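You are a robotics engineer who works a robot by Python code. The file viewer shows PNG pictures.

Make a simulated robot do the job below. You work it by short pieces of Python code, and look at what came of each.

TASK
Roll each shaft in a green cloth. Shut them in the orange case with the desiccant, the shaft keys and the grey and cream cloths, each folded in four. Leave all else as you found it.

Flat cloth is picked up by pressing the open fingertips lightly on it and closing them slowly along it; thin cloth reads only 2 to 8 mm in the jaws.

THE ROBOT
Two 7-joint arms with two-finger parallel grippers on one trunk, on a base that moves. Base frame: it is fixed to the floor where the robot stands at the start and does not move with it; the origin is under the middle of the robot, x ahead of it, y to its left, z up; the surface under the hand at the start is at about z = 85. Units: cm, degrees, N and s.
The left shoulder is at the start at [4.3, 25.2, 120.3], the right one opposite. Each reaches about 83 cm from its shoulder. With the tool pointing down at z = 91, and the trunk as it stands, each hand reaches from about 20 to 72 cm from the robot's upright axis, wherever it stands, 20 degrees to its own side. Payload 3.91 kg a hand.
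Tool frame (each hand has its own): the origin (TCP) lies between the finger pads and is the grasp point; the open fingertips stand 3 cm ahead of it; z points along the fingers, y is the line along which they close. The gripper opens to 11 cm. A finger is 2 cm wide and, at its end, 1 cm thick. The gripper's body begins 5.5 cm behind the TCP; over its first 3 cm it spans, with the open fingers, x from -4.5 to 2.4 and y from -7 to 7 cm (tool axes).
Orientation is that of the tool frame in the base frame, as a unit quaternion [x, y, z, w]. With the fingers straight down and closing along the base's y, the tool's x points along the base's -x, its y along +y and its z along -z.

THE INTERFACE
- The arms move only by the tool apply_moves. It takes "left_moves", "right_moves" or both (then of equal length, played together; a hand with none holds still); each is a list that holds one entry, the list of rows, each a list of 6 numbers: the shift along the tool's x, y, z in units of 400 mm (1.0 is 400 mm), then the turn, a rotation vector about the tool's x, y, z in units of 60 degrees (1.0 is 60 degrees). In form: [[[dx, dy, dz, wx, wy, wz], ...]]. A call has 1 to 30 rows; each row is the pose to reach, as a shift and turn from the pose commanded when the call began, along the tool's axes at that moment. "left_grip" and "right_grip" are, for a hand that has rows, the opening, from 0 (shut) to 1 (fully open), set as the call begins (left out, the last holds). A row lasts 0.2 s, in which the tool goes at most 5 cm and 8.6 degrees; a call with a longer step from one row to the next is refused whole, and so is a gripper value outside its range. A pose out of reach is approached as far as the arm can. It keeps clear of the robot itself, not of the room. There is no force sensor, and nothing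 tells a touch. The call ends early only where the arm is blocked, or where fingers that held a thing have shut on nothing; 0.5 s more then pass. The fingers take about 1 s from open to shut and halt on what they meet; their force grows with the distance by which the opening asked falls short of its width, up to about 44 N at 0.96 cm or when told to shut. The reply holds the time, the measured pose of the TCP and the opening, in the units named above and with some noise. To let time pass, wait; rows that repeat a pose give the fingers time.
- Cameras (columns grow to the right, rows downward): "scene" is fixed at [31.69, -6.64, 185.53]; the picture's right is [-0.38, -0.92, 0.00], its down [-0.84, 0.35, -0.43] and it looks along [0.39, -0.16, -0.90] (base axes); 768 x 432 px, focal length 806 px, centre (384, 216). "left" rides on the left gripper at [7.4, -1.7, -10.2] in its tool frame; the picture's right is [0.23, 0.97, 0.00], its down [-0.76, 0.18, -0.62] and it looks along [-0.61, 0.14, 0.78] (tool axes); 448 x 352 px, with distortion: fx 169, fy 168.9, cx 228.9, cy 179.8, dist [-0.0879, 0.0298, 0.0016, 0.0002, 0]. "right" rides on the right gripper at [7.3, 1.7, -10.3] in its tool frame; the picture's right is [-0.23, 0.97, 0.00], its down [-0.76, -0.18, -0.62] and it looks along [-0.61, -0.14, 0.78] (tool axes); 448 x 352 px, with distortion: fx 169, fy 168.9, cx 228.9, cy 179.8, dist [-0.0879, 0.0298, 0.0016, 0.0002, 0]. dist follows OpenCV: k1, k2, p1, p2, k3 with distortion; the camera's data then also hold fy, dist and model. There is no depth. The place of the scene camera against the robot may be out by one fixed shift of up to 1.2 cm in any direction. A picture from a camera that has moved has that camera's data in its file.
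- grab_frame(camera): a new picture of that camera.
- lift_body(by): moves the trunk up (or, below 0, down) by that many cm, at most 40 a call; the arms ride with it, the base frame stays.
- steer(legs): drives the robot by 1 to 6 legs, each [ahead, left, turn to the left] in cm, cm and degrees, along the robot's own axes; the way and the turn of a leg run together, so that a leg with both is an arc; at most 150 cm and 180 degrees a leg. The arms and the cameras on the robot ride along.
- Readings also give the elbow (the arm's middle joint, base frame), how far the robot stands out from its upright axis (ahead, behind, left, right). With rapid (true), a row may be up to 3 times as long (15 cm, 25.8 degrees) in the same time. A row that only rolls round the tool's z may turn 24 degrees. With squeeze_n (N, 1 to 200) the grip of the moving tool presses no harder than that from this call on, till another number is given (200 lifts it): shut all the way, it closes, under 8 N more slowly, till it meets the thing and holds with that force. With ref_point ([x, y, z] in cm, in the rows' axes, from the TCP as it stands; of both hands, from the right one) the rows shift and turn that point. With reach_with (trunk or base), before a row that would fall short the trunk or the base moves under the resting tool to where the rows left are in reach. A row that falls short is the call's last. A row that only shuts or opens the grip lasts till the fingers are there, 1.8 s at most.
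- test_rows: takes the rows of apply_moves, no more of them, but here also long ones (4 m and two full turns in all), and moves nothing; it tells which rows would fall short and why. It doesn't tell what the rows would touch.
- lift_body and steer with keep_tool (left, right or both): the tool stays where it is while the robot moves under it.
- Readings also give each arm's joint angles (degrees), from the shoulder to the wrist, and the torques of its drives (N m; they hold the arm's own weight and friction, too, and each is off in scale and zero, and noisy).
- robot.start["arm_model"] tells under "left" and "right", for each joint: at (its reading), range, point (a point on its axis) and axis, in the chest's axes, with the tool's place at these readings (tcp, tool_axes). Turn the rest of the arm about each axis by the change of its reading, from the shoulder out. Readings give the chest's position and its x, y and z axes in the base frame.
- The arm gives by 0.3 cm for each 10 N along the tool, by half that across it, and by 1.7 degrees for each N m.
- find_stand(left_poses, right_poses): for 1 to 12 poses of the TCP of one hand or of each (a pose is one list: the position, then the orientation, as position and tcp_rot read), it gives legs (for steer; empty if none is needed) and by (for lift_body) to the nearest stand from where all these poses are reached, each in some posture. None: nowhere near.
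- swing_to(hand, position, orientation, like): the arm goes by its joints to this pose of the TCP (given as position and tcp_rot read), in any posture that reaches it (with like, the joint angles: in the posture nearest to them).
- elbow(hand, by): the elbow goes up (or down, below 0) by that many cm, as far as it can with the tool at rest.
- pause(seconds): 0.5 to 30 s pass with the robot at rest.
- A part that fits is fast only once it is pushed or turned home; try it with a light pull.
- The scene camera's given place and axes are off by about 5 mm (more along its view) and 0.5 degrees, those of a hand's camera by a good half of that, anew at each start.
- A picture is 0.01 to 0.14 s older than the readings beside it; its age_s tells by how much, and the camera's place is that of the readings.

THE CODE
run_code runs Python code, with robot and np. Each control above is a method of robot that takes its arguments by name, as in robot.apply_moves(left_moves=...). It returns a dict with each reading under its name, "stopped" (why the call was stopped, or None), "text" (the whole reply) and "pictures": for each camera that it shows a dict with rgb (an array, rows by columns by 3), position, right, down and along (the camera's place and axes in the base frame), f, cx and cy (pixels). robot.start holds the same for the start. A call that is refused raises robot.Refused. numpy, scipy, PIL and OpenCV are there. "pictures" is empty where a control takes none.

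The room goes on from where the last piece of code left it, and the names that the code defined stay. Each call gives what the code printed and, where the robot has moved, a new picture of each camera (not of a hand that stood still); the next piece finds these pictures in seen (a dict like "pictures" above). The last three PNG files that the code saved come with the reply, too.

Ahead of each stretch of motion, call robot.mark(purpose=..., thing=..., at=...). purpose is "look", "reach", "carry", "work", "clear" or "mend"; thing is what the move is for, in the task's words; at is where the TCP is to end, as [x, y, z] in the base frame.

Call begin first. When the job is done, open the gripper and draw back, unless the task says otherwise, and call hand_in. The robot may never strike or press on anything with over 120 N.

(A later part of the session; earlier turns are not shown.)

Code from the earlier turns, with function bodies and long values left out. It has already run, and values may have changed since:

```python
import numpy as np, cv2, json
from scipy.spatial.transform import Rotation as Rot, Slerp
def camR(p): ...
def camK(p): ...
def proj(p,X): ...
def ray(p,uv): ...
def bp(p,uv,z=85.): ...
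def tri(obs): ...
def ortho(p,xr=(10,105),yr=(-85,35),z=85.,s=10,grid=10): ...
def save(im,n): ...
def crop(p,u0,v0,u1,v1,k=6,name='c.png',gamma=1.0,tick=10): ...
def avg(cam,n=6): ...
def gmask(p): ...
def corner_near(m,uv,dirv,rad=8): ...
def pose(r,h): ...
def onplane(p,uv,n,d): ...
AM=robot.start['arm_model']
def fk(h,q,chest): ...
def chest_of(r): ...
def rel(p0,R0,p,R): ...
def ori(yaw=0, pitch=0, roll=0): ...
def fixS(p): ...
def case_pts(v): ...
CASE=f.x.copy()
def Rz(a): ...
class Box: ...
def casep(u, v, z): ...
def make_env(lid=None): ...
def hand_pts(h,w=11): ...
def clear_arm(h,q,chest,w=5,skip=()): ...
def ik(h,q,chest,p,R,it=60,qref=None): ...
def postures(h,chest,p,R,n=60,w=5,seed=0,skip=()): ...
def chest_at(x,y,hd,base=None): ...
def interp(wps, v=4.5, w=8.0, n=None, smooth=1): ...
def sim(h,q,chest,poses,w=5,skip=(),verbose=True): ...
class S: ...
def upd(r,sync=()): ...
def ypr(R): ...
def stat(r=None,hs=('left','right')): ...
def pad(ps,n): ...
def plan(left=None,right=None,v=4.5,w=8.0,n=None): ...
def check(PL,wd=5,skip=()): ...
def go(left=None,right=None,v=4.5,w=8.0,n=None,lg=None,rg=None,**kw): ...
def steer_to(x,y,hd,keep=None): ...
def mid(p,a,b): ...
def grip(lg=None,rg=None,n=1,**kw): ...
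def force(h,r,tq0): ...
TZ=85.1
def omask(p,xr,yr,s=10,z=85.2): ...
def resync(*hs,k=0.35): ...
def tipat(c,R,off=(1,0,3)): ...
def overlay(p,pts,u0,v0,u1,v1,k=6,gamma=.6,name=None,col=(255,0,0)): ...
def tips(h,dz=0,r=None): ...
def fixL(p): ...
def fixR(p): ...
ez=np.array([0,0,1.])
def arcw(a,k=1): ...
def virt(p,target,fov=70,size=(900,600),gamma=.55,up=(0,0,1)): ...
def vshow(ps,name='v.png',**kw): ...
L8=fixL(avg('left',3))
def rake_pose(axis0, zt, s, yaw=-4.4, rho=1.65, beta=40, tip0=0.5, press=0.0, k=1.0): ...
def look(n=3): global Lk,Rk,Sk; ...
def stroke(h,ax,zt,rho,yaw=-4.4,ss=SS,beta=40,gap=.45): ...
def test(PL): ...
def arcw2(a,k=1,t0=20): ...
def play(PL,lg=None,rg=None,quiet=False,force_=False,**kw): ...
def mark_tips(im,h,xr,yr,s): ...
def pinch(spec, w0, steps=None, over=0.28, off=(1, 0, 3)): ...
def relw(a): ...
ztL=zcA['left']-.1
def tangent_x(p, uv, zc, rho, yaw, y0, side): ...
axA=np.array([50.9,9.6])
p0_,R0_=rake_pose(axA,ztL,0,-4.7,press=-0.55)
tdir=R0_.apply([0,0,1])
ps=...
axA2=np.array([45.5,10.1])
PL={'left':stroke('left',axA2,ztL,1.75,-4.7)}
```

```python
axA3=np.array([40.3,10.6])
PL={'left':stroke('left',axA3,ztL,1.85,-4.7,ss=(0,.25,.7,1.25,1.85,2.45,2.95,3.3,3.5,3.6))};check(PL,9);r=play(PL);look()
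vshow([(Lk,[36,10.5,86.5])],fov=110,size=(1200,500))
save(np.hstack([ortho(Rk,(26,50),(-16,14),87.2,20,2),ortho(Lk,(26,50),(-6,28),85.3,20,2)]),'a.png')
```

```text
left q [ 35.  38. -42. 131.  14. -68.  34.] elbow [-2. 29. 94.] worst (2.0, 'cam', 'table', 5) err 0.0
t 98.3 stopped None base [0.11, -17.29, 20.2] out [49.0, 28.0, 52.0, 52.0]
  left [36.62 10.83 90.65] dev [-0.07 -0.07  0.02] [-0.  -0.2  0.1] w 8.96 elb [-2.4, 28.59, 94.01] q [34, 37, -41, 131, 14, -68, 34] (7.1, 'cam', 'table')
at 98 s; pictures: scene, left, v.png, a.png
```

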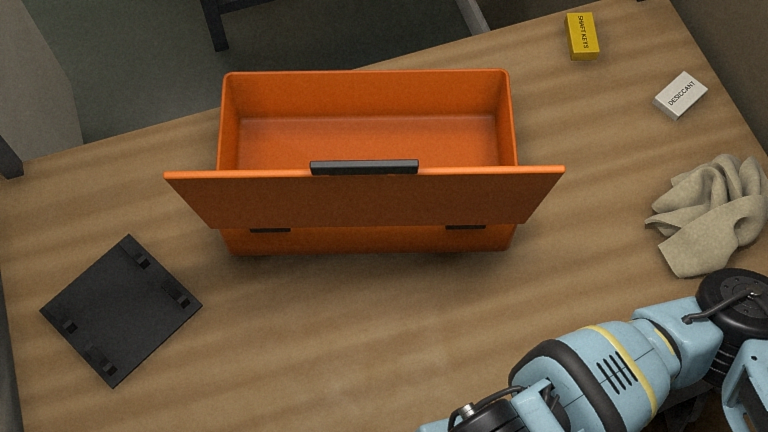

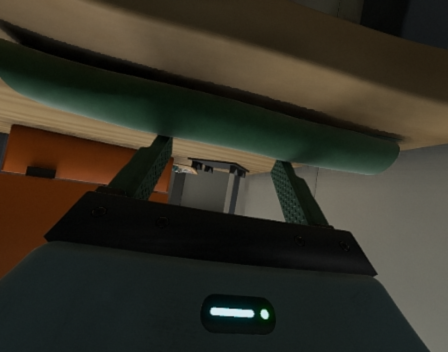

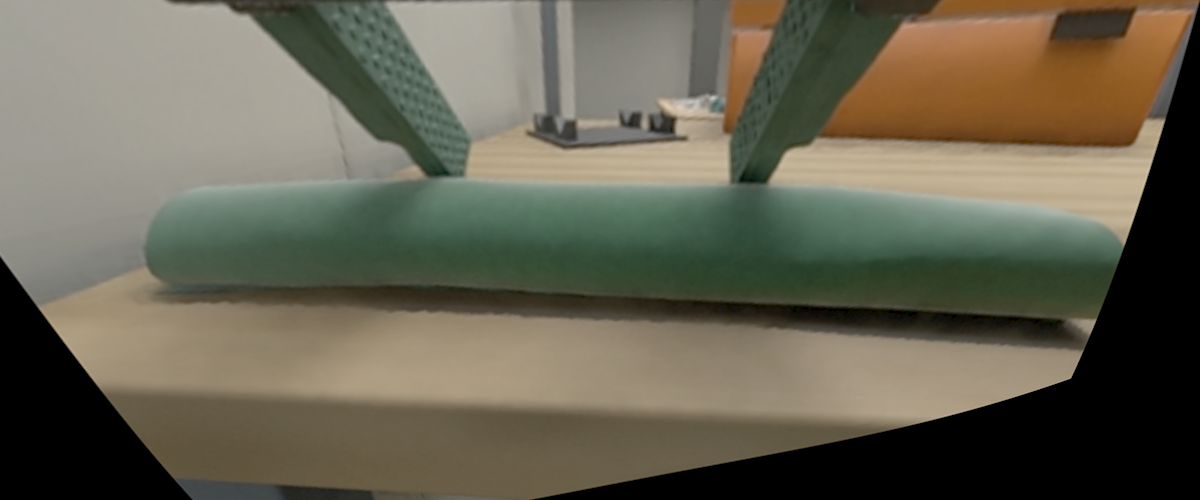

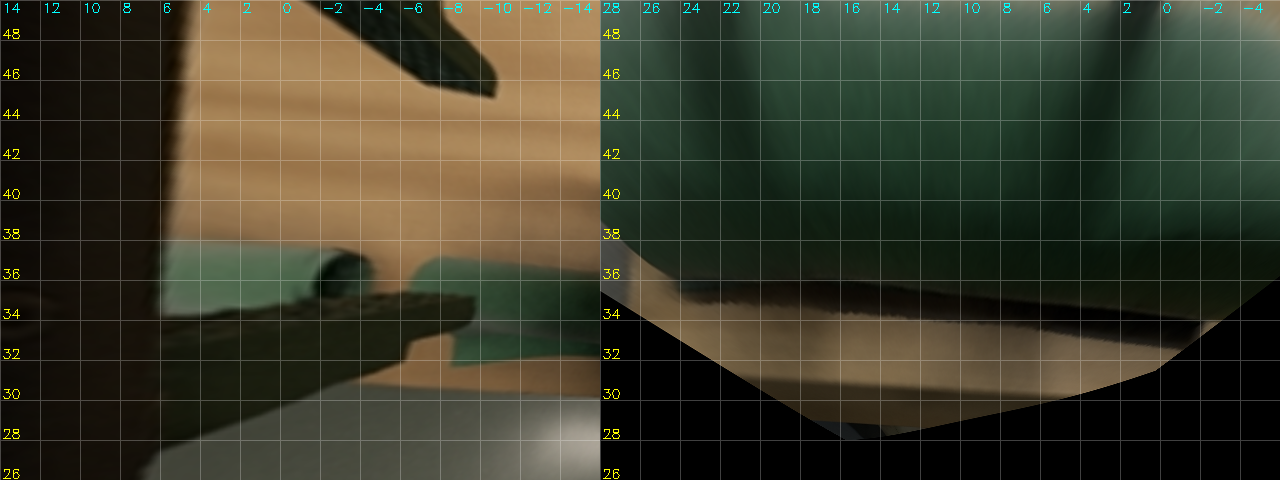

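```python
ENV=make_env()
CY=CASE[2]
def rollori(yaw,ax=0,fw=0):
    # yaw: direction across the roll; ax: fingers lean along the roll to the left; fw: fingers lean across it, away from me
    return Rz(yaw)*Rot.from_euler('y',-fw,degrees=True)*ori(90,ax)
def swivel(h,ch,p,R,q0,n=14,w=5,skip=()):
    out=[]
    for d in np.linspace(-100,100,n):
        q=np.array(q0,float);q[2]+=d*.6;q[0]-=d*.35;q[4]-=d*.4
        rg=np.array(AM[h]['range']);q=np.clip(q,rg[:,0],rg[:,1])
        q,ep,er=ik(h,q,ch,p,R,50)
        if ep<.1 and er<.3: out.append((q,fk(h,q,ch)[2][3],min((q-rg[:,0]).min(),(rg[:,1]-q).min()),clear_arm(h,q,ch,w,skip)))
    return out
def best(h,ch,p,R,q0,w=5,n=7,skip=()):
    o=swivel(h,ch,p,R,q0,n,w,skip)
    if not o: return None
    b=max(o,key=lambda a:min(a[3][0],4)+min(a[2],15)/15);return b
def bs(b): return 'none' if b is None else '%s q%s e%s'%(b[3],b[0].round().astype(int).tolist(),b[1].round().astype(int).tolist())
qg=[90,25,-75,70,75,-75,0]
for st in [(13,-33,25),(14,-38,30),(16,-33,15),(12,-40,38),(18,-30,8)]:
    ch=chest_at(*st);print(st)
    for ax in (0,15,30):
      for u,v,fw in((6.2,0,18),(6.2,4,18),(.6,0,4),(.6,4,4)):
        R=rollori(CY,ax,fw);p=casep(u,v,.5+1.9)-R.apply([0,0,1.9])
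        print('  ax',ax,(u,v),bs(best('right',ch,p,R,qg,5)))
```

```text
(13, -33, 25)
  ax 0 (6.2, 0) (-1.7, 'fore', 'lid') q[106, 16, -118, 42, 92, -64, -13] e[60, -46, 117]
  ax 0 (6.2, 4) none
  ax 0 (0.6, 0) (-1.2, 'fore', 'lid') q[106, 18, -113, 45, 101, -70, -16] e[60, -47, 117]
  ax 0 (0.6, 4) none
  ax 15 (6.2, 0) (0.7, 'finger', 'cfar') q[108, 28, -116, 60, 85, -49, -6] e[61, -53, 118]
  ax 15 (6.2, 4) (-0.6, 'fore', 'lid') q[105, 19, -114, 46, 90, -50, -13] e[60, -48, 117]
  ax 15 (0.6, 0) (2.8, 'fore', 'lid') q[107, 30, -111, 63, 97, -54, -11] e[61, -54, 118]
  ax 15 (0.6, 4) (-0.1, 'fore', 'lid') q[105, 21, -108, 50, 100, -56, -16] e[60, -49, 117]
  ax 30 (6.2, 0) (0.4, 'body', 'cfar') q[106, 37, -114, 69, 80, -33, -5] e[61, -58, 117]
  ax 30 (6.2, 4) (0.4, 'body', 'cfar') q[111, 26, -128, 59, 98, -26, -11] e[61, -52, 119]
  ax 30 (0.6, 0) (3.0, 'cam', 'cright') q[113, 35, -124, 74, 106, -30, -13] e[61, -57, 120]
  ax 30 (0.6, 4) (2.8, 'fore', 'lid') q[110, 29, -121, 64, 110, -33, -17] e[61, -54, 119]
(14, -38, 30)
  ax 0 (6.2, 0) (0.7, 'fore', 'lid') q[107, 18, -119, 46, 91, -65, -7] e[62, -48, 118]
  ax 0 (6.2, 4) none
  ax 0 (0.6, 0) (1.1, 'fore', 'lid') q[107, 20, -114, 49, 101, -70, -10] e[63, -49, 118]
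  ax 0 (0.6, 4) (-5.5, 'fore', 'lid') q[102, 6, -111, 22, 104, -74, -22] e[59, -42, 115]
  ax 15 (6.2, 0) (0.7, 'finger', 'cfar') q[109, 30, -118, 64, 83, -49, 2] e[64, -55, 119]
  ax 15 (6.2, 4) (0.7, 'finger', 'cfar') q[112, 18, -132, 50, 102, -44, -6] e[62, -48, 120]
  ax 15 (0.6, 0) (4.4, 'fore', 'lid') q[115, 27, -128, 67, 109, -45, -6] e[63, -54, 122]
  ax 15 (0.6, 4) (2.3, 'fore', 'lid') q[105, 23, -110, 54, 99, -55, -9] e[63, -51, 117]
  ax 30 (6.2, 0) (0.4, 'body', 'cfar') q[108, 38, -117, 74, 73, -33, 7] e[64, -60, 118]
  ax 30 (6.2, 4) (0.4, 'body', 'cfar') q[106, 31, -115, 63, 79, -34, 1] e[64, -56, 117]
  ax 30 (0.6, 0) (3.0, 'cam', 'cright') q[116, 36, -129, 77, 101, -27, -1] e[64, -59, 122]
  ax 30 (0.6, 4) (4.4, 'body', 'cfar') q[112, 30, -125, 67, 106, -30, -6] e[64, -55, 120]
(16, -33, 15)
  ax 0 (6.2, 0) (-4.3, 'fore', 'lid') q[103, -2, -116, 26, 93, -66, -21] e[57, -44, 115]
  ax 0 (6.2, 4) none
  ax 0 (0.6, 0) (-3.4, 'fore', 'lid') q[104, 1, -111, 32, 102, -73, -22] e[58, -45, 116]
  ax 0 (0.6, 4) none
  ax 15 (6.2, 0) (0.7, 'finger', 'cfar') q[112, 10, -129, 53, 101, -43, -11] e[60, -51, 120]
  ax 15 (6.2, 4) (-2.6, 'fore', 'lid') q[102, 3, -111, 34, 92, -52, -20] e[58, -47, 115]
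  ax 15 (0.6, 0) (2.0, 'fore', 'lid') q[105, 15, -109, 56, 98, -56, -14] e[60, -53, 117]
  ax 15 (0.6, 4) (-1.8, 'fore', 'lid') q[103, 5, -106, 40, 101, -59, -21] e[59, -48, 116]
  ax 30 (6.2, 0) (0.4, 'body', 'cfar') q[112, 19, -128, 64, 94, -26, -7] e[60, -56, 120]
  ax 30 (6.2, 4) (0.4, 'body', 'cfar') q[108, 12, -123, 52, 100, -29, -16] e[60, -52, 118]
  ax 30 (0.6, 0) (3.0, 'cam', 'cright') q[110, 22, -121, 68, 107, -32, -15] e[60, -58, 119]
  ax 30 (0.6, 4) (2.1, 'fore', 'lid') q[107, 15, -117, 57, 110, -36, -19] e[60, -53, 118]
(12, -40, 38)
  ax 0 (6.2, 0) (0.8, 'finger', 'cfar') q[109, 27, -120, 50, 91, -64, -4] e[63, -49, 118]
  ax 0 (6.2, 4) (-4.5, 'fore', 'lid') q[103, 15, -117, 25, 96, -67, -16] e[60, -42, 115]
  ax 0 (0.6, 0) (1.9, 'fore', 'lid') q[108, 29, -115, 53, 101, -69, -8] e[63, -49, 118]
  ax 0 (0.6, 4) (-3.4, 'fore', 'lid') q[104, 18, -112, 31, 104, -72, -18] e[61, -43, 116]
  ax 15 (6.2, 0) (0.7, 'finger', 'cfar') q[111, 39, -120, 67, 82, -49, 4] e[64, -55, 119]
  ax 15 (6.2, 4) (0.7, 'finger', 'cfar') q[107, 31, -117, 54, 87, -50, -3] e[64, -50, 118]
  ax 15 (0.6, 0) (4.5, 'body', 'cfar') q[117, 36, -131, 69, 108, -44, -4] e[64, -54, 122]
  ax 15 (0.6, 4) (2.9, 'fore', 'lid') q[106, 33, -111, 57, 99, -54, -7] e[64, -51, 118]
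  ax 30 (6.2, 0) (0.4, 'body', 'cfar') q[109, 47, -119, 76, 72, -33, 10] e[64, -60, 119]
  ax 30 (6.2, 4) (0.4, 'body', 'cfar') q[107, 40, -116, 66, 78, -33, 4] e[64, -56, 118]
  ax 30 (0.6, 0) (3.0, 'cam', 'cright') q[107, 49, -113, 79, 88, -36, 2] e[64, -61, 118]
  ax 30 (0.6, 4) (4.4, 'body', 'cfar') q[114, 38, -128, 70, 105, -29, -4] e[64, -55, 121]
(18, -30, 8)
  ax 0 (6.2, 0) (-4.8, 'fore', 'lid') q[103, -7, -115, 27, 92, -66, -22] e[57, -43, 115]
  ax 0 (6.2, 4) none
  ax 0 (0.6, 0) (-4.0, 'fore', 'lid') q[107, -6, -124, 33, 114, -69, -25] e[57, -44, 117]
  ax 0 (0.6, 4) none
  ax 15 (6.2, 0) (0.7, 'finger', 'cfar') q[111, 5, -127, 52, 100, -43, -13] e[59, -50, 120]
  ax 15 (6.2, 4) (-3.3, 'fore', 'lid') q[102, -2, -111, 34, 91, -52, -22] e[58, -46, 115]
  ax 15 (0.6, 0) (1.3, 'fore', 'lid') q[105, 10, -108, 56, 97, -56, -16] e[59, -53, 117]
  ax 15 (0.6, 4) (-2.5, 'fore', 'lid') q[102, 1, -106, 40, 100, -59, -23] e[58, -47, 115]
  ax 30 (6.2, 0) (0.4, 'body', 'cfar') q[110, 14, -125, 63, 95, -27, -12] e[59, -56, 119]
  ax 30 (6.2, 4) (0.4, 'body', 'cfar') q[107, 8, -121, 51, 101, -30, -20] e[59, -52, 117]
  ax 30 (0.6, 0) (3.0, 'cam', 'cright') q[109, 17, -119, 67, 107, -34, -18] e[59, -57, 119]
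  ax 30 (0.6, 4) (1.5, 'fore', 'lid') q[106, 10, -116, 56, 110, -37, -22] e[59, -53, 117]
at 98 s; pictures: none, as the robot has not moved
```

```python
ROLLA=Box('rollA',[36.6,10.8,TZ+1.9],Rz(-4.7),[2.1,13.5,1.9])
HEAPS=[Box('grey',[42,-53,TZ+2.5],Rz(0),[7,11,2.5]),Box('cream',[58.5,-68,TZ+2.5],Rz(0),[7.5,10,2.5])]
ENV=make_env()+[ROLLA]+HEAPS
def clear_load(p,R,pts,rad):
    P=p+R.apply(pts);b=(99,)
    for B in ENV:
        if B.name=='table':continue
        d=(B.d(P)-rad).min()
        if d<b[0]: b=(round(float(d),1),B.name)
    return b
AX=20
rollpts=np.array([0,0,2.3])+np.outer(np.linspace(-12,12,13),[np.cos(np.radians(AX)),0,-np.sin(np.radians(AX))])
Rg=rollori(-5,AX);print(Rg.apply(rollpts[-1]-rollpts[0]))
def rtcp(c,R): return np.array(c,float)-R.apply([0,0,2.3])
cB=np.array([33.9,-20.7,85.55+1.8])
chN=chest_of(S.r);q=S.r['right_joint angles']
q1=sim('right',q,chN,interp([S.cmd['right'],(rtcp(cB+ez*5,Rg),Rg),(rtcp(cB,Rg),Rg),(rtcp(cB+ez*9,Rg),Rg)]),6.5)
P_=(2,-36,22);LS=(14,-38,30)
for u in np.linspace(0,1,5):
    ch=chest_at(0.1+(P_[0]-.1)*u,-17.3+(P_[1]+17.3)*u,20.2+(P_[2]-20.2)*u);print(clear_arm('right',q1,ch,4),end='')
t,Rm,pts,_=fk('right',q1,ch);print(t,pts[3])
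```

```text
[ -2.09 -23.91   0.  ]
right q [ 151.   38. -147.  144.   76.  -31.   35.] elbow [ 40. -50. 137.] worst (8.5, 'upper', 'grey', 0) err 1.7
(16.8, 'cam', 'grey')(14.8, 'cam', 'grey')(13.2, 'finger', 'grey')(9.3, 'finger', 'grey')(6.2, 'finger', 'grey')[ 37.09 -38.49  98.47] [ 42.87 -67.22 136.81]
at 98 s; pictures: none, as the robot has not moved
```

```python
def simq(h,q,ch,poses,w=5,load=None,skip=()):
    q2=sim(h,q,ch,poses,w,skip)
    if load: print('   load',min(clear_load(p,R,*load)+(i,) for i,(p,R) in enumerate(poses)))
    return q2
def tp(h,q,ch):
    t,Rm,_,_=fk(h,q,ch);return t,Rot.from_matrix(Rm)
def ride(h,q,a,b,w=5,load=None):
    out=[]
    for u in np.linspace(0,1,6):
        ch=chest_at(*(np.array(a)+(np.array(b)-np.array(a))*u));c=clear_arm(h,q,ch,w)
        if load: c=min(c,clear_load(*tp(h,q,ch),*load),key=lambda x:x[0])
        out.append(c)
    print('   ride',h,min(out,key=lambda x:x[0]),tp(h,q,ch)[0].round(1),fk(h,q,ch)[2][3].round())
now=S.r['robot x, y, heading']
for P_ in [(0,-35,20),(-1,-36,24)]:
    chP=chest_at(*P_);q=S.r['right_joint angles'];ride('right',q,now,P_,6.5)
    q=simq('right',q,chP,interp([tp('right',q,chP),(rtcp(cB+ez*6,Rg),Rg),(rtcp(cB,Rg),Rg)]),6.5)
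    Re=rollori(-62,AX)
    wp=[(rtcp(cB,Rg),Rg),(rtcp(cB+ez*8,Rg),Rg),([42,-33,101],rollori(-25,AX)),([49,-45,104],rollori(-55,AX)),([54,-50,105],Re)]
    q=simq('right',q,chP,interp(wp),4,(rollpts,2.2))
    ride('right',q,P_,LS,4,(rollpts,2.2))
    chL=chest_at(*LS);Rpl=rollori(CY,AX,10)
    wp=[tp('right',q,chL),(rtcp(casep(4,-16,17),Rpl),rollori(CY-8,AX,5)),(rtcp(casep(5,0,16),Rpl),Rpl),(rtcp(casep(4.5,0,7),Rpl),Rpl),(rtcp(casep(5.6,0,2.3),Rpl),Rpl)]
    q=simq('right',q,chL,interp(wp),4,(rollpts,2.2))
```

```text
ride right (6.8, 'upper', 'wall') [ 39.  -32.8  96.3] [ 41. -68. 106.]
right q [ 71.  22. -75. 118.  50. -86.  22.] elbow [ 40. -57. 101.] worst (3.6, 'upper', 'grey', 4) err 0.0
right q [ 74.  64. -43. 123.  72. -95.  41.] elbow [ 36. -80. 113.] worst (-5.4, 'upper', 'wall', 10) err 0.0
   load (-1.3, 'lid', 9)
   ride right (-5.4, 'upper', 'wall') [ 69.8 -43.4 105. ] [ 57. -76. 113.]
right q [ 79.  31. -56.  64.  56. -71. -15.] elbow [ 61. -57. 107.] worst (0.3, 'body', 'cfar', 9) err 0.0
   load (2.9, 'cfar', 9)
   ride right (8.8, 'upper', 'grey') [ 37.7 -31.1  96.3] [ 42. -66. 106.]
right q [ 70.  25. -74. 119.  50. -86.  23.] elbow [ 41. -57. 101.] worst (3.8, 'upper', 'grey', 3) err 0.0
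right q [ 72.  70. -42. 124.  73. -93.  42.] elbow [ 37. -80. 114.] worst (-5.9, 'upper', 'wall', 10) err 0.0
   load (-1.3, 'lid', 9)
   ride right (-5.9, 'upper', 'wall') [ 70.2 -46.2 105. ] [ 56. -78. 114.]
right q [ 79.  31. -56.  64.  56. -71. -15.] elbow [ 61. -57. 107.] worst (-1.3, 'upper', 'wall', 0) err 0.0
   load (2.9, 'cfar', 10)
at 98 s; pictures: none, as the robot has not moved
```

```python
AX=27
rollpts=np.array([0,0,2.3])+np.outer(np.linspace(-12,12,13),[np.cos(np.radians(AX)),0,-np.sin(np.radians(AX))])
Rg=rollori(-5,AX)
for P_,LS in [((-3,-24,8),(16,-29,13)),((-3,-25,12),(15,-31,18)),((-4,-26,8),(17,-30,12))]:
    print(P_,LS)
    chP=chest_at(*P_);q=S.r['right_joint angles'];ride('right',q,now,P_,6.5)
    q=simq('right',q,chP,interp([tp('right',q,chP),(rtcp(cB+ez*6,Rg),Rg),(rtcp(cB,Rg),Rg)]),6.5)
    wp=[(rtcp(cB,Rg),Rg),(rtcp(cB+ez*8,Rg),Rg),([42,-33,100],rollori(-35,AX)),([50,-45,103],rollori(-75,AX)),([58,-49,104],rollori(-85,AX))]
    q=simq('right',q,chP,interp(wp),4,(rollpts,2.2))
    ride('right',q,P_,LS,4,(rollpts,2.2))
    chL=chest_at(*LS);Rpl=rollori(CY,AX,10)
    wp=[tp('right',q,chL),(rtcp(casep(5,-15,16.5),Rpl),rollori(CY-25,AX,3)),(rtcp(casep(4.5,-2,16),Rpl),Rpl),(rtcp(casep(4.5,-1,7),Rpl),Rpl),(rtcp(casep(5.3,-1,2.3),Rpl),Rpl)]
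    ps=interp(wp)
    q2=simq('right',q,chL,ps,4,(rollpts,2.2));sim('right',q,chL,ps,4,skip=('cfar',))
    print('   best',bs(best('right',chL,*wp[-1],q2,4,skip=('cfar',))))
```

```text
(-3, -24, 8) (16, -29, 13)
   ride right (8.8, 'upper', 'grey') [ 35.6 -30.   96.3] [ 30. -65. 106.]
right q [ 67.  32. -70. 122.  56. -76.   3.] elbow [ 29. -61. 101.] worst (5.0, 'upper', 'grey', 3) err 0.0
right q [ 79.  52. -48. 103.  57. -91.  41.] elbow [ 28. -70. 111.] worst (1.5, 'upper', 'wall', 10) err 0.0
   load (-0.2, 'lid', 10)
   ride right (3.1, 'upper', 'wall') [ 78.9 -48.6 104. ] [ 51. -72. 111.]
right q [ 80.  24. -60.  63.  61. -64. -27.] elbow [ 56. -57. 106.] worst (0.5, 'body', 'cfar', 10) err 0.0
   load (2.9, 'cright', 5)
right q [ 80.  24. -60.  63.  61. -64. -27.] elbow [ 56. -57. 106.] worst (2.2, 'cam', 'cright', 10) err 0.0
   best (2.2, 'cam', 'cright') q[106, 25, -113, 63, 100, -38, -21] e[59, -57, 118]
(-3, -25, 12) (15, -31, 18)
   ride right (8.8, 'upper', 'grey') [ 35.9 -28.3  96.3] [ 33. -63. 106.]
right q [ 66.  35. -70. 124.  54. -76.   6.] elbow [ 31. -61. 101.] worst (4.4, 'upper', 'grey', 3) err 0.0
right q [ 77.  57. -46. 107.  58. -90.  45.] elbow [ 29. -71. 111.] worst (0.5, 'upper', 'wall', 10) err 0.0
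   load (-0.2, 'lid', 10)
   ride right (1.6, 'upper', 'wall') [ 78.2 -48.5 104. ] [ 52. -74. 111.]
right q [ 79.  28. -58.  66.  61. -64. -24.] elbow [ 57. -58. 106.] worst (0.5, 'body', 'cfar', 10) err 0.0
   load (2.9, 'cright', 5)
right q [ 79.  28. -58.  66.  61. -64. -24.] elbow [ 57. -58. 106.] worst (2.2, 'upper', 'wall', 0) err 0.0
   best (2.2, 'cam', 'cright') q[107, 30, -113, 66, 97, -38, -17] e[60, -58, 118]
(-4, -26, 8) (17, -30, 12)
   ride right (7.3, 'upper', 'wall') [ 34.6 -32.   96.3] [ 29. -67. 106.]
right q [ 68.  29. -71. 118.  56. -76.   2.] elbow [ 29. -60. 101.] worst (5.0, 'upper', 'grey', 3) err 0.0
right q [ 81.  48. -49. 100.  55. -92.  42.] elbow [ 29. -70. 111.] worst (1.5, 'upper', 'wall', 10) err 0.0
   load (-0.2, 'lid', 10)
   ride right (3.4, 'upper', 'wall') [ 80.5 -48.6 104. ] [ 53. -72. 111.]
right q [ 80.  22. -61.  64.  60. -64. -25.] elbow [ 57. -58. 106.] worst (0.5, 'body', 'cfar', 10) err 0.0
   load (3.0, 'cright', 5)
right q [ 80.  22. -61.  64.  60. -64. -25.] elbow [ 57. -58. 106.] worst (2.2, 'cam', 'cright', 10) err 0.0
   best (2.2, 'cam', 'cright') q[107, 23, -114, 64, 98, -38, -19] e[60, -57, 118]
at 98 s; pictures: none, as the robot has not moved
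```

```python
p,R=S.cmd['left']
robot.mark(purpose='clear',thing='shaft in green cloth',at=[39,11,98])
PL=plan(left=[(p+[0.9,0,1.2],R),([39,11,98],ori(0,42))],v=2.5);check(PL,9);r=play(PL,lg=6)
look(2);LA=Lk
P_=(-4,-25,6);LS=(17,-29,12)
ride('left',r['left_joint angles'],r['robot x, y, heading'],P_,6);ride('right',r['right_joint angles'],r['robot x, y, heading'],P_,6)
robot.mark(purpose='reach',thing='shaft in green cloth',at=rtcp(cB,Rg).tolist())
r=steer_to(*P_)
PL=plan(left=[([42,5,99],ori(0,35))],right=[(rtcp(cB+ez*5,Rg),Rg)],v=3,w=6);check(PL,6.5);r=play(PL);resync('left','right');look()
im=ortho(Rk,(24,44),(-38,-2),87.35,30,2);save(mark_tips(im,'right',(24,44),(-38,-2),30),'a.png')
save(np.vstack([ortho(Lk,(26,46),(-20,28),87.0,20,2),ortho(LA,(26,46),(-20,28),87.0,20,2)]),'b.png')
```

```text
left q [ 50.  30. -39. 131.  25. -93.  35.] elbow [ 6. 28. 96.] worst (0.9, 'finger', 'rollA', 0) err 0.0
t 99.7 stopped None base [0.11, -17.29, 20.2] out [50.0, 28.0, 48.0, 52.0]
  left [38.91 10.94 98.06] dev [-0.09 -0.06  0.06] [ 0.  -0.3 -0.1] w 6.02 elb [6.3, 27.99, 95.79] q [50, 30, -40, 131, 25, -93, 36] (6.4, 'finger', 'rollA')
   ride left (6.6, 'finger', 'rollA') [40.6 -7.2 98.2] [13. 17. 96.]
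   ride right (7.0, 'upper', 'wall') [ 34.3 -32.3  96.3] [ 28. -67. 106.]
t 101.3 stopped None base [-3.97, -24.95, 6.2] out [50.0, 28.0, 48.0, 52.0]
  left [40.54 -7.18 98.14] dev [0. 0. 0.] [0. 0. 0.] w 6.02 elb [13.11, 17.3, 95.89] q [50, 30, -40, 131, 26, -93, 36] (8.2, 'finger', 'rollA')
  right [ 34.32 -32.27  96.07] dev [0. 0. 0.] [0. 0. 0.] w 6.5 elb [28.2, -66.6, 106.0] q [75, 40, -64, 130, 67, -92, 15] (7.0, 'upper', 'wall')
left q [ 50.  40. -27. 126.  36. -97.  37.] elbow [11. 22. 99.] worst (8.2, 'finger', 'rollA', 0) err 0.0
right q [ 73.  28. -68. 121.  62. -81.   4.] elbow [ 30. -60. 103.] worst (6.5, 'upper', 'grey', 4) err 0.0
t 102.8 stopped None base [-3.98, -24.97, 6.2] out [52.0, 28.0, 53.0, 45.0]
  left [41.93  5.1  98.98] dev [-0.07  0.1  -0.02] [ 0.  -0.  -0.1] w 6.02 elb [10.93, 22.18, 98.6] q [49, 40, -26, 126, 36, -97, 37] (8.2, 'finger', 'rollA')
  right [ 33.82 -21.7   94.4 ] dev [0.01 0.04 0.  ] [-0.2  0.3 -0.1] w 6.5 elb [29.89, -59.7, 102.81] q [73, 27, -67, 121, 62, -82, 4] (6.4, 'upper', 'grey')
at 103 s; pictures: scene, right, left, a.png, b.png
```

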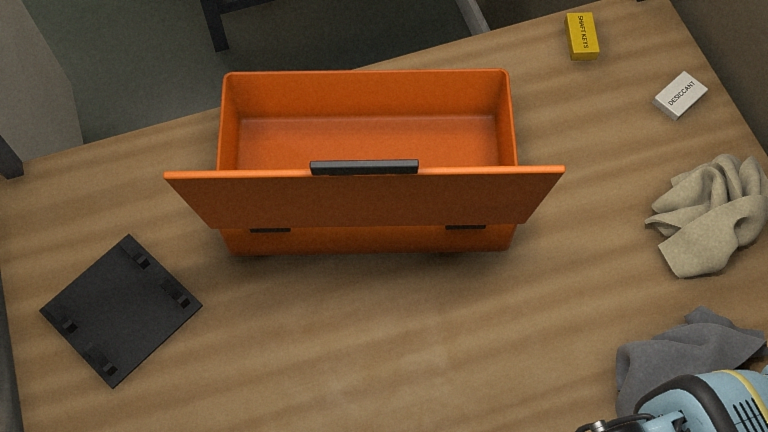

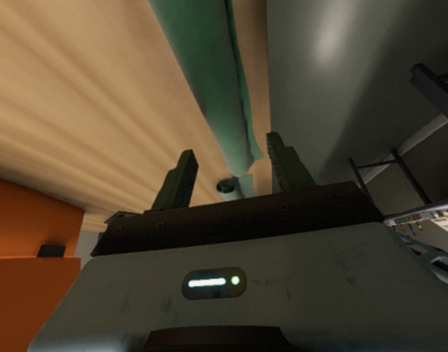

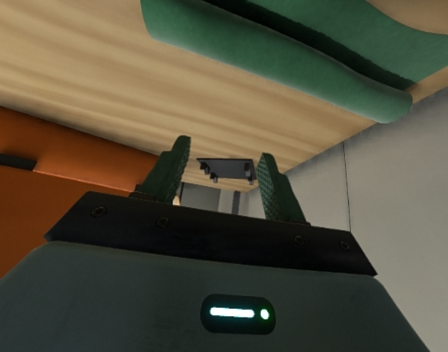

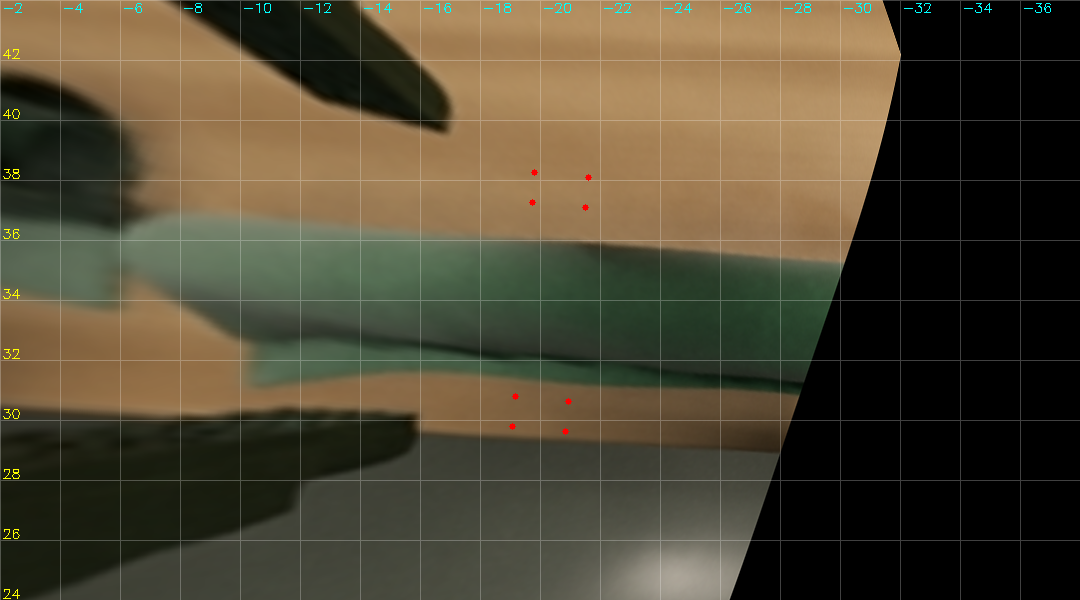

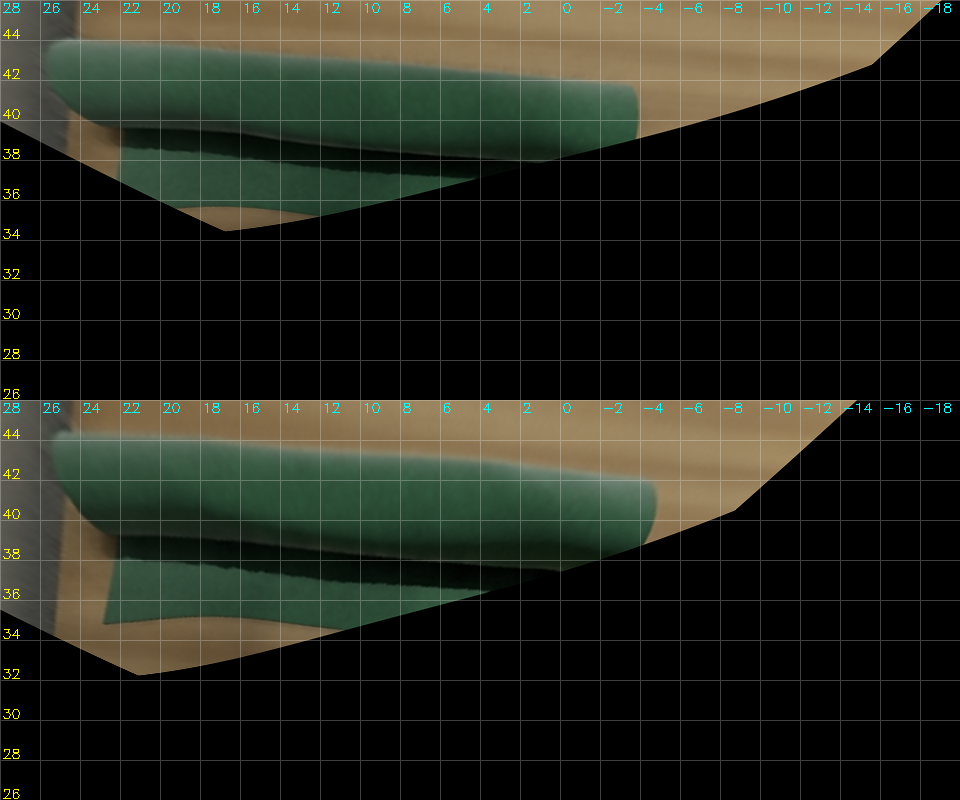

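```python
ROLLA=Box('rollA',[40.5,10.8,TZ+1.9],Rz(-4.7),[2.1,13.5,1.9]);ENV=make_env()+[ROLLA]+HEAPS
def rtcp(c,R): return np.array(c,float)-R.apply([0,0,2.2])
Rg=rollori(-5.5,AX);cB=np.array([33.9,-20.9,87.25])
r=go(right=[(rtcp(cB,Rg),Rg)],v=1.8);r=grip(rg=0)
robot.mark(purpose='carry',thing='shaft in green cloth',at=casep(5.3,-2,4.3).tolist())
r=go(right=[(rtcp(cB+ez*7.5,Rg),Rg)],v=2);look()
vshow([(Rk,[34,-20,94]),(Lk,[36,-12,93])],fov=80,size=(1000,500))
```

```text
t 103.7 stopped None base [-3.98, -24.97, 6.2] out [52.0, 28.0, 53.0, 46.0]
  right [ 33.83 -21.93  89.13] dev [ 0.03 -0.04 -0.08] [-0.1  0.3  0.2] w 6.5 elb [28.12, -60.39, 100.71] q [68, 28, -70, 118, 57, -76, 0] (5.4, 'upper', 'grey')
t 104.5 stopped None base [-3.98, -24.97, 6.2] out [52.0, 28.0, 53.0, 46.0]
  right [ 33.85 -21.97  89.14] dev [ 0.05 -0.08 -0.07] [0.2 0.1 0.3] w 3.14 elb [28.02, -60.61, 100.61] q [68, 29, -70, 118, 56, -76, 0] (5.4, 'upper', 'grey')
t 105.7 stopped None base [-3.98, -24.97, 6.2] out [52.0, 28.0, 53.0, 45.0]
  right [ 33.85 -21.95  96.66] dev [ 0.05 -0.06 -0.05] [-0.1  0.1  0.2] w 3.14 elb [30.38, -59.6, 103.59] q [75, 27, -65, 122, 64, -84, 5] (7.0, 'upper', 'grey')
at 106 s; pictures: scene, right, v.png
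```

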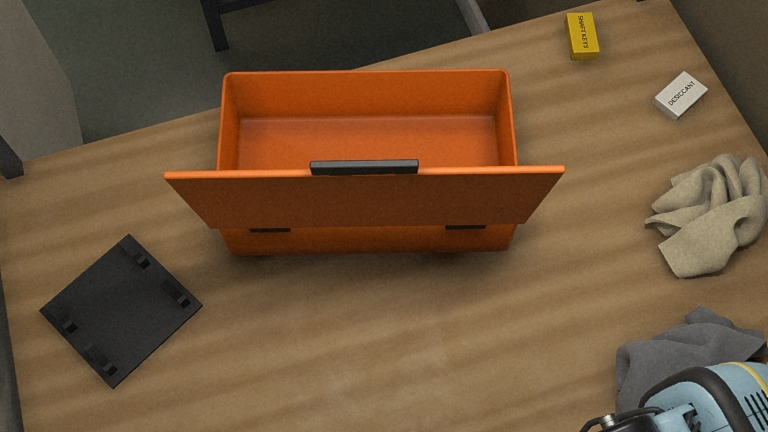

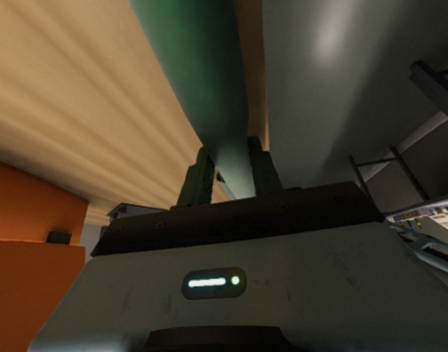

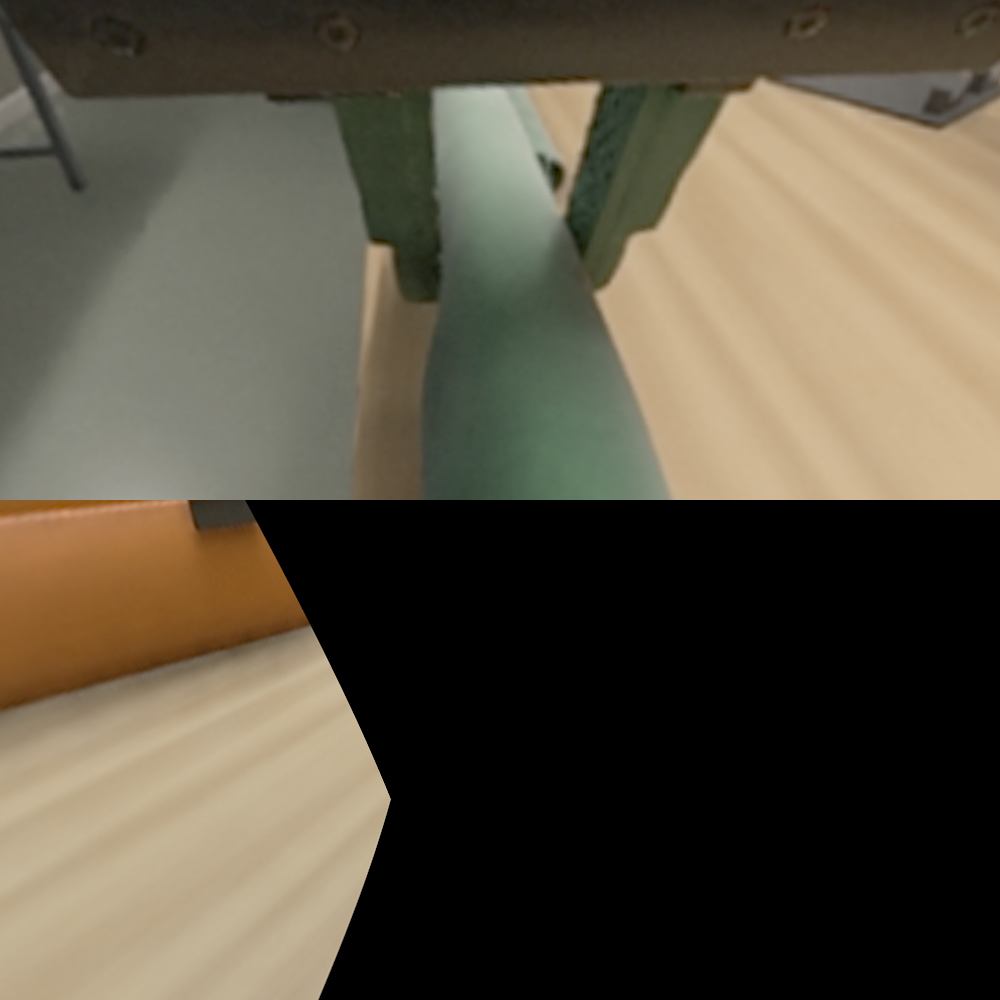

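```python
wp=[([42,-33,101],rollori(-35,AX)),([50,-46,104],rollori(-76,AX)),([57,-51,105.5],rollori(-88,AX))]
PL=plan(right=wp,v=4,w=7.5);q=simq('right',S.r['right_joint angles'],chest_of(S.r),PL['right'],4,(rollpts,2.2))
ride('right',q,S.r['robot x, y, heading'],LS,4,(rollpts,2.2));ride('left',S.r['left_joint angles'],S.r['robot x, y, heading'],LS,6)
```

```text
right q [ 82.  49. -47. 101.  56. -94.  42.] elbow [ 27. -71. 111.] worst (1.6, 'upper', 'wall', 9) err 0.0
   load (-0.9, 'lid', 8)
   ride right (2.9, 'upper', 'wall') [ 80.2 -48.7 105.7] [ 53. -71. 111.]
   ride left (6.2, 'upper', 'cab') [59.7  5.6 99.2] [27. 20. 99.]
at 106 s; pictures: none, as the robot has not moved
```

```python
for wp in ([([39,-32,101.5],rollori(-45,22)),([45,-42,104],rollori(-85,14)),([48,-48,105],rollori(-97,12)),([56,-50.5,105.5],rollori(-95,20))],
           [([39,-32,101.5],rollori(-50,20)),([45,-42,104],rollori(-92,10)),([49,-46.5,105],rollori(-103,10)),([57,-49.5,105.5],rollori(-97,20))]):
    PL=plan(right=wp,v=4,w=8);q=simq('right',S.r['right_joint angles'],chest_of(S.r),PL['right'],4,(rollpts,2.2))
    ride('right',q,S.r['robot x, y, heading'],LS,4,(rollpts,2.2));test(PL)
```

```text
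right q [  84.   46.  -49.   98.   58. -102.   49.] elbow [ 29. -69. 111.] worst (3.4, 'upper', 'wall', 11) err 0.0
   load (3.8, 'lid', 9)
   ride right (4.1, 'cright') [ 79.2 -48.3 105.7] [ 54. -70. 112.]
every row is in reach
right q [  86.   43.  -50.   95.   57. -102.   50.] elbow [ 30. -68. 112.] worst (5.0, 'body', 'lid', 14) err 0.0
   load (4.5, 'lid', 10)
   ride right (3.3, 'body', 'lid') [ 80.1 -47.2 105.7] [ 55. -68. 112.]
every row is in reach
at 106 s; pictures: scene
```

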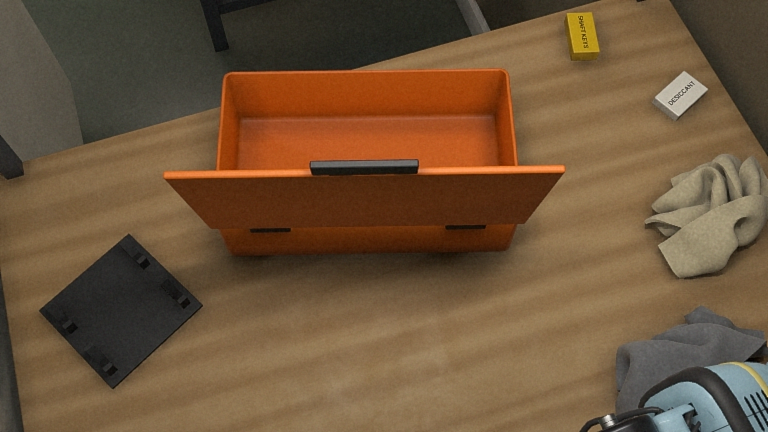

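```python
def ride(h,q,a,b,w=5,load=None):
    out=[]
    for u in np.linspace(0,1,21):
        ch=chest_at(*(np.array(a)+(np.array(b)-np.array(a))*u));c=clear_arm(h,q,ch,w)
        if load: c=min(c,clear_load(*tp(h,q,ch),*load),key=lambda x:x[0])
        out.append(c)
    b_=min(out,key=lambda x:x[0]);print('   ride',h,b_,tp(h,q,ch)[0].round(1),fk(h,q,ch)[2][3].round());return b_[0]
wp=[([39,-32,101.5],rollori(-47,21)),([45,-42,104],rollori(-87,13)),([48.5,-47.5,105],rollori(-98,12)),([57,-50.3,106],rollori(-96,23))]
PL=plan(right=wp,v=4,w=8);simq('right',S.r['right_joint angles'],chest_of(S.r),PL['right'],4,(rollpts,2.2))
r=play(PL);look(2);Rpass=Rk
if ride('right',r['right_joint angles'],r['robot x, y, heading'],LS,4,(rollpts,2.2))>2:
    r=steer_to(*LS);look(2)
```

```text
right q [  85.   45.  -49.   98.   56. -100.   50.] elbow [ 29. -69. 112.] worst (4.1, 'upper', 'wall', 12) err 0.0
   load (3.8, 'lid', 10)
t 110.5 stopped None base [-3.98, -24.97, 6.2] out [60.0, 28.0, 53.0, 57.0]
  right [ 57.08 -50.25 105.94] dev [ 0.08  0.05 -0.06] [0.1 0.  0.2] w 3.14 elb [28.69, -70.4, 114.59] q [92, 49, -60, 98, 62, -94, 53] (3.3, 'upper', 'wall')
   ride right (3.4, 'upper', 'wall') [ 80.2 -47.9 106.1] [ 54. -71. 115.]
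t 119.0 stopped None base [17.75, -29.04, 11.8] out [60.0, 28.0, 53.0, 57.0]
  left [60.54  5.45 98.99] dev [0. 0. 0.] [0. 0. 0.] w 6.02 elb [27.89, 19.52, 98.62] q [49, 40, -27, 126, 35, -97, 37] (6.0, 'upper', 'cab')
  right [ 80.86 -48.1  105.99] dev [0. 0. 0.] [0. 0. 0.] w 3.14 elb [54.69, -70.9, 114.59] q [92, 49, -60, 98, 62, -94, 53] (4.5, 'upper', 'wall')
at 119 s; pictures: scene, right, left
```

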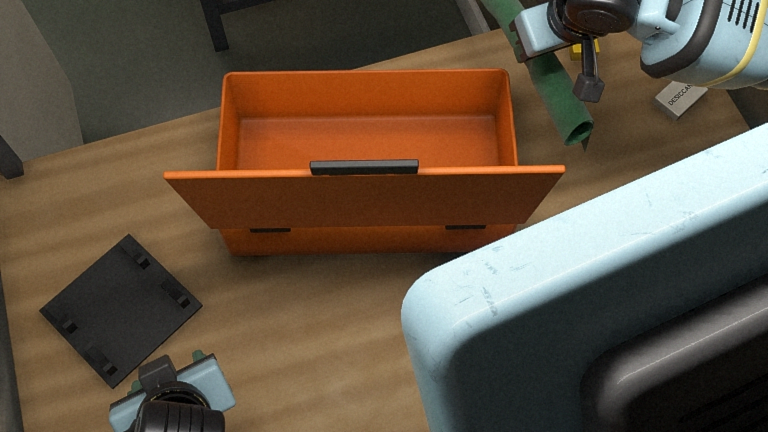

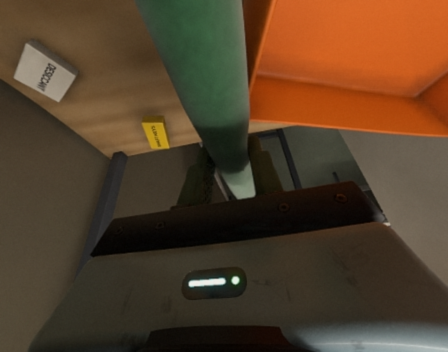

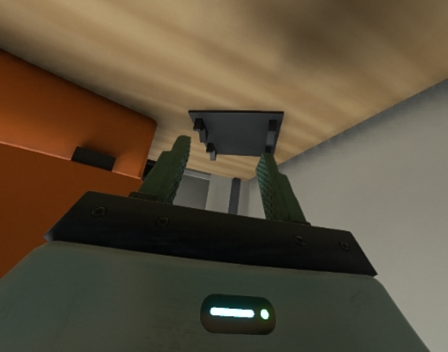

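```python
W_,D_,H_=CASE[3:6]
def case_lines(off=(0,0,0)):
    L=[]
    for z,m in((H_,0),(0.5,.45)):
        c=[(D_/2-m,W_/2-m),(D_/2-m,-W_/2+m),(-D_/2+m,-W_/2+m),(-D_/2+m,W_/2-m)]
        for i in range(4):
            for u in np.linspace(0,1,25): L.append(casep(*(np.array(c[i])*(1-u)+np.array(c[(i+1)%4])*u),z)+off)
    return np.array(L)
Rk=fixR(avg('right',4));Sk=fixS(avg('scene',3))
overlay(Rk,case_lines((0.4,1.1,0.38)),0,0,448,200,3,.7,'a.png')
p,R=S.cmd['right']
overlay(Sk,np.array([Rk['position']]+[p+R.apply(x) for x in rollpts[[0,6,12]]*[13.4/12,1,1]+[0,0,0]]+[p+R.apply([2.4,6,-5.5]),p+R.apply([2.4,6,-8.5])]),460,0,680,170,5,.7,'b.png')
```

```text
at 120 s; pictures: a.png, tmp.png, b.png
```

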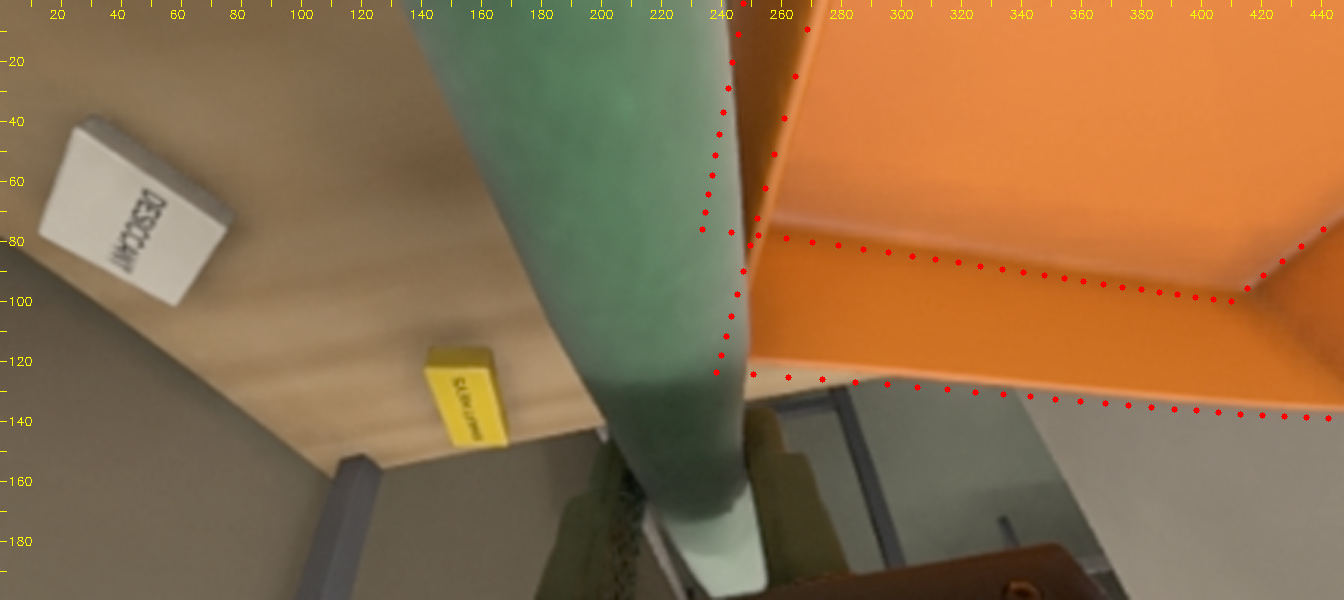

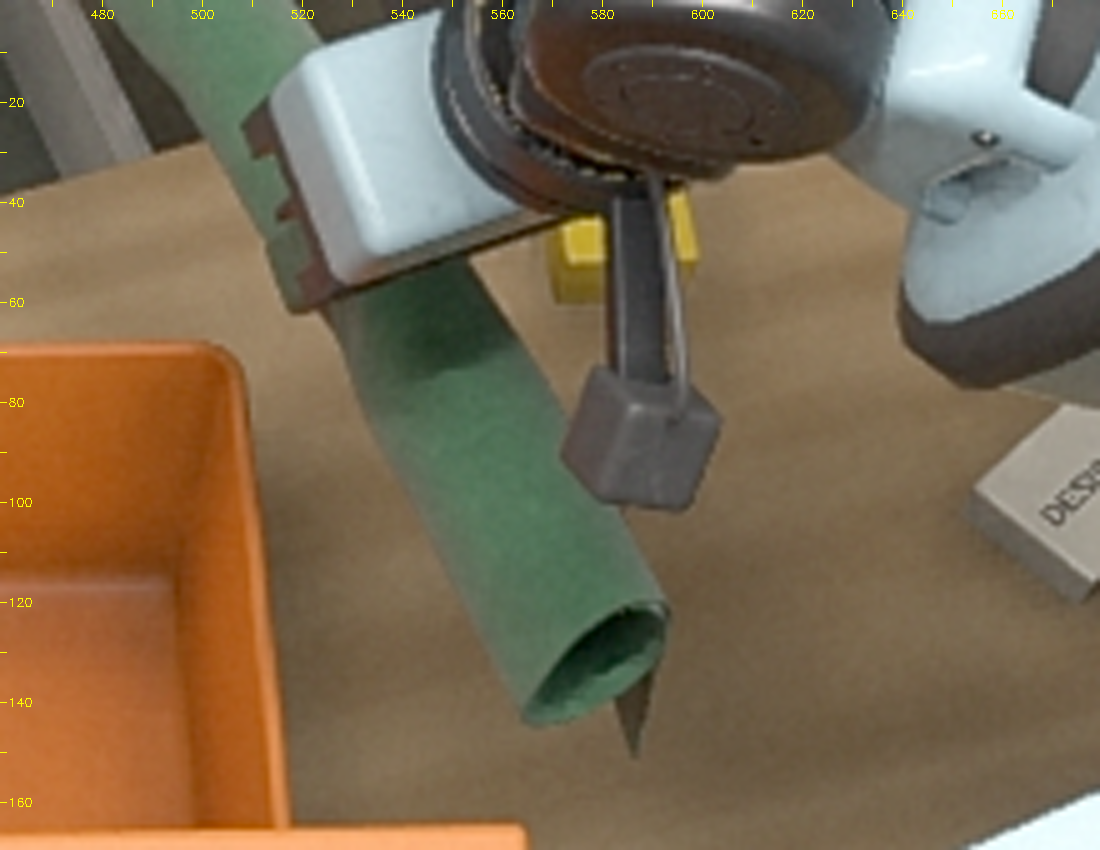

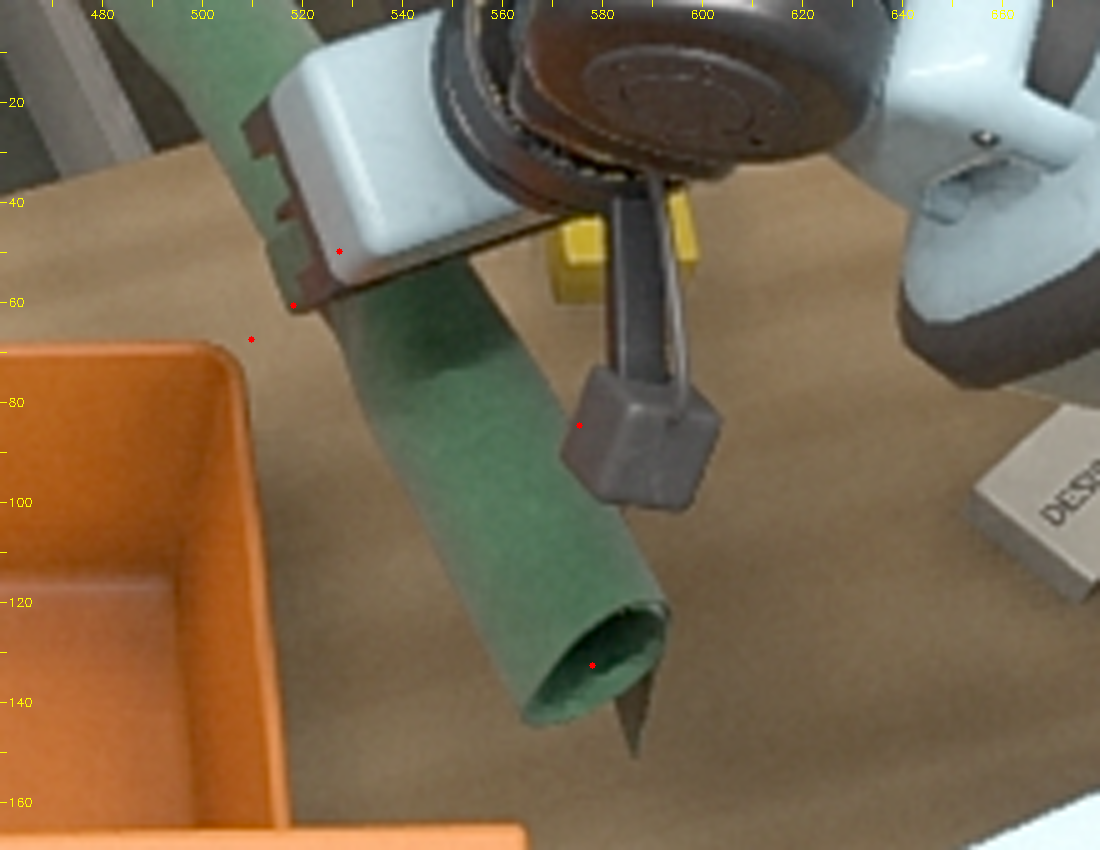

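```python
ROFF=np.array([0.1,1.0,0.38])
def cr(u,v,z): return casep(u,v,z)+ROFF
FL=0.5
Rpl=rollori(CY,AX,9)
wp=[(rtcp(cr(3.5,-13,18),Rpl),rollori(CY-32,AX,2)),(rtcp(cr(1.5,-3,17.5),Rpl),rollori(CY-3,AX,4)),(rtcp(cr(0.7,-1.5,13),Rpl),rollori(CY,AX,4)),(rtcp(cr(0.3,-1.2,FL+7),Rpl),rollori(CY,AX,4))]
def shifted(ps,o): return [(p-o,R) for p,R in ps]
PL=plan(right=wp,v=3.5,w=7);q=simq('right',S.r['right_joint angles'],chest_of(S.r),PL['right'],4,(rollpts,2.2))
wp2=[(rtcp(cr(u,-1.2,FL+h),rollori(CY,AX,f)),rollori(CY,AX,f)) for u,h,f in((0.6,5.0,4),(2.3,4.3,6),(4.0,3.2,8),(5.0,2.2,9))]
simq('right',q,chest_of(S.r),interp([wp[-1]]+wp2,1),4,(rollpts,2.2));test(PL)
```

```text
right q [ 87.  27. -68.  79.  69. -69. -12.] elbow [ 58. -59. 109.] worst (3.3, 'fore', 'lid', 12) err 0.0
   load (4.1, 'cright', 11)
right q [ 85.  25. -69.  67.  67. -62. -21.] elbow [ 58. -58. 108.] worst (0.9, 'body', 'cfar', 7) err 0.0
   load (3.7, 'cfar', 7)
every row is in reach
at 120 s; pictures: scene
```

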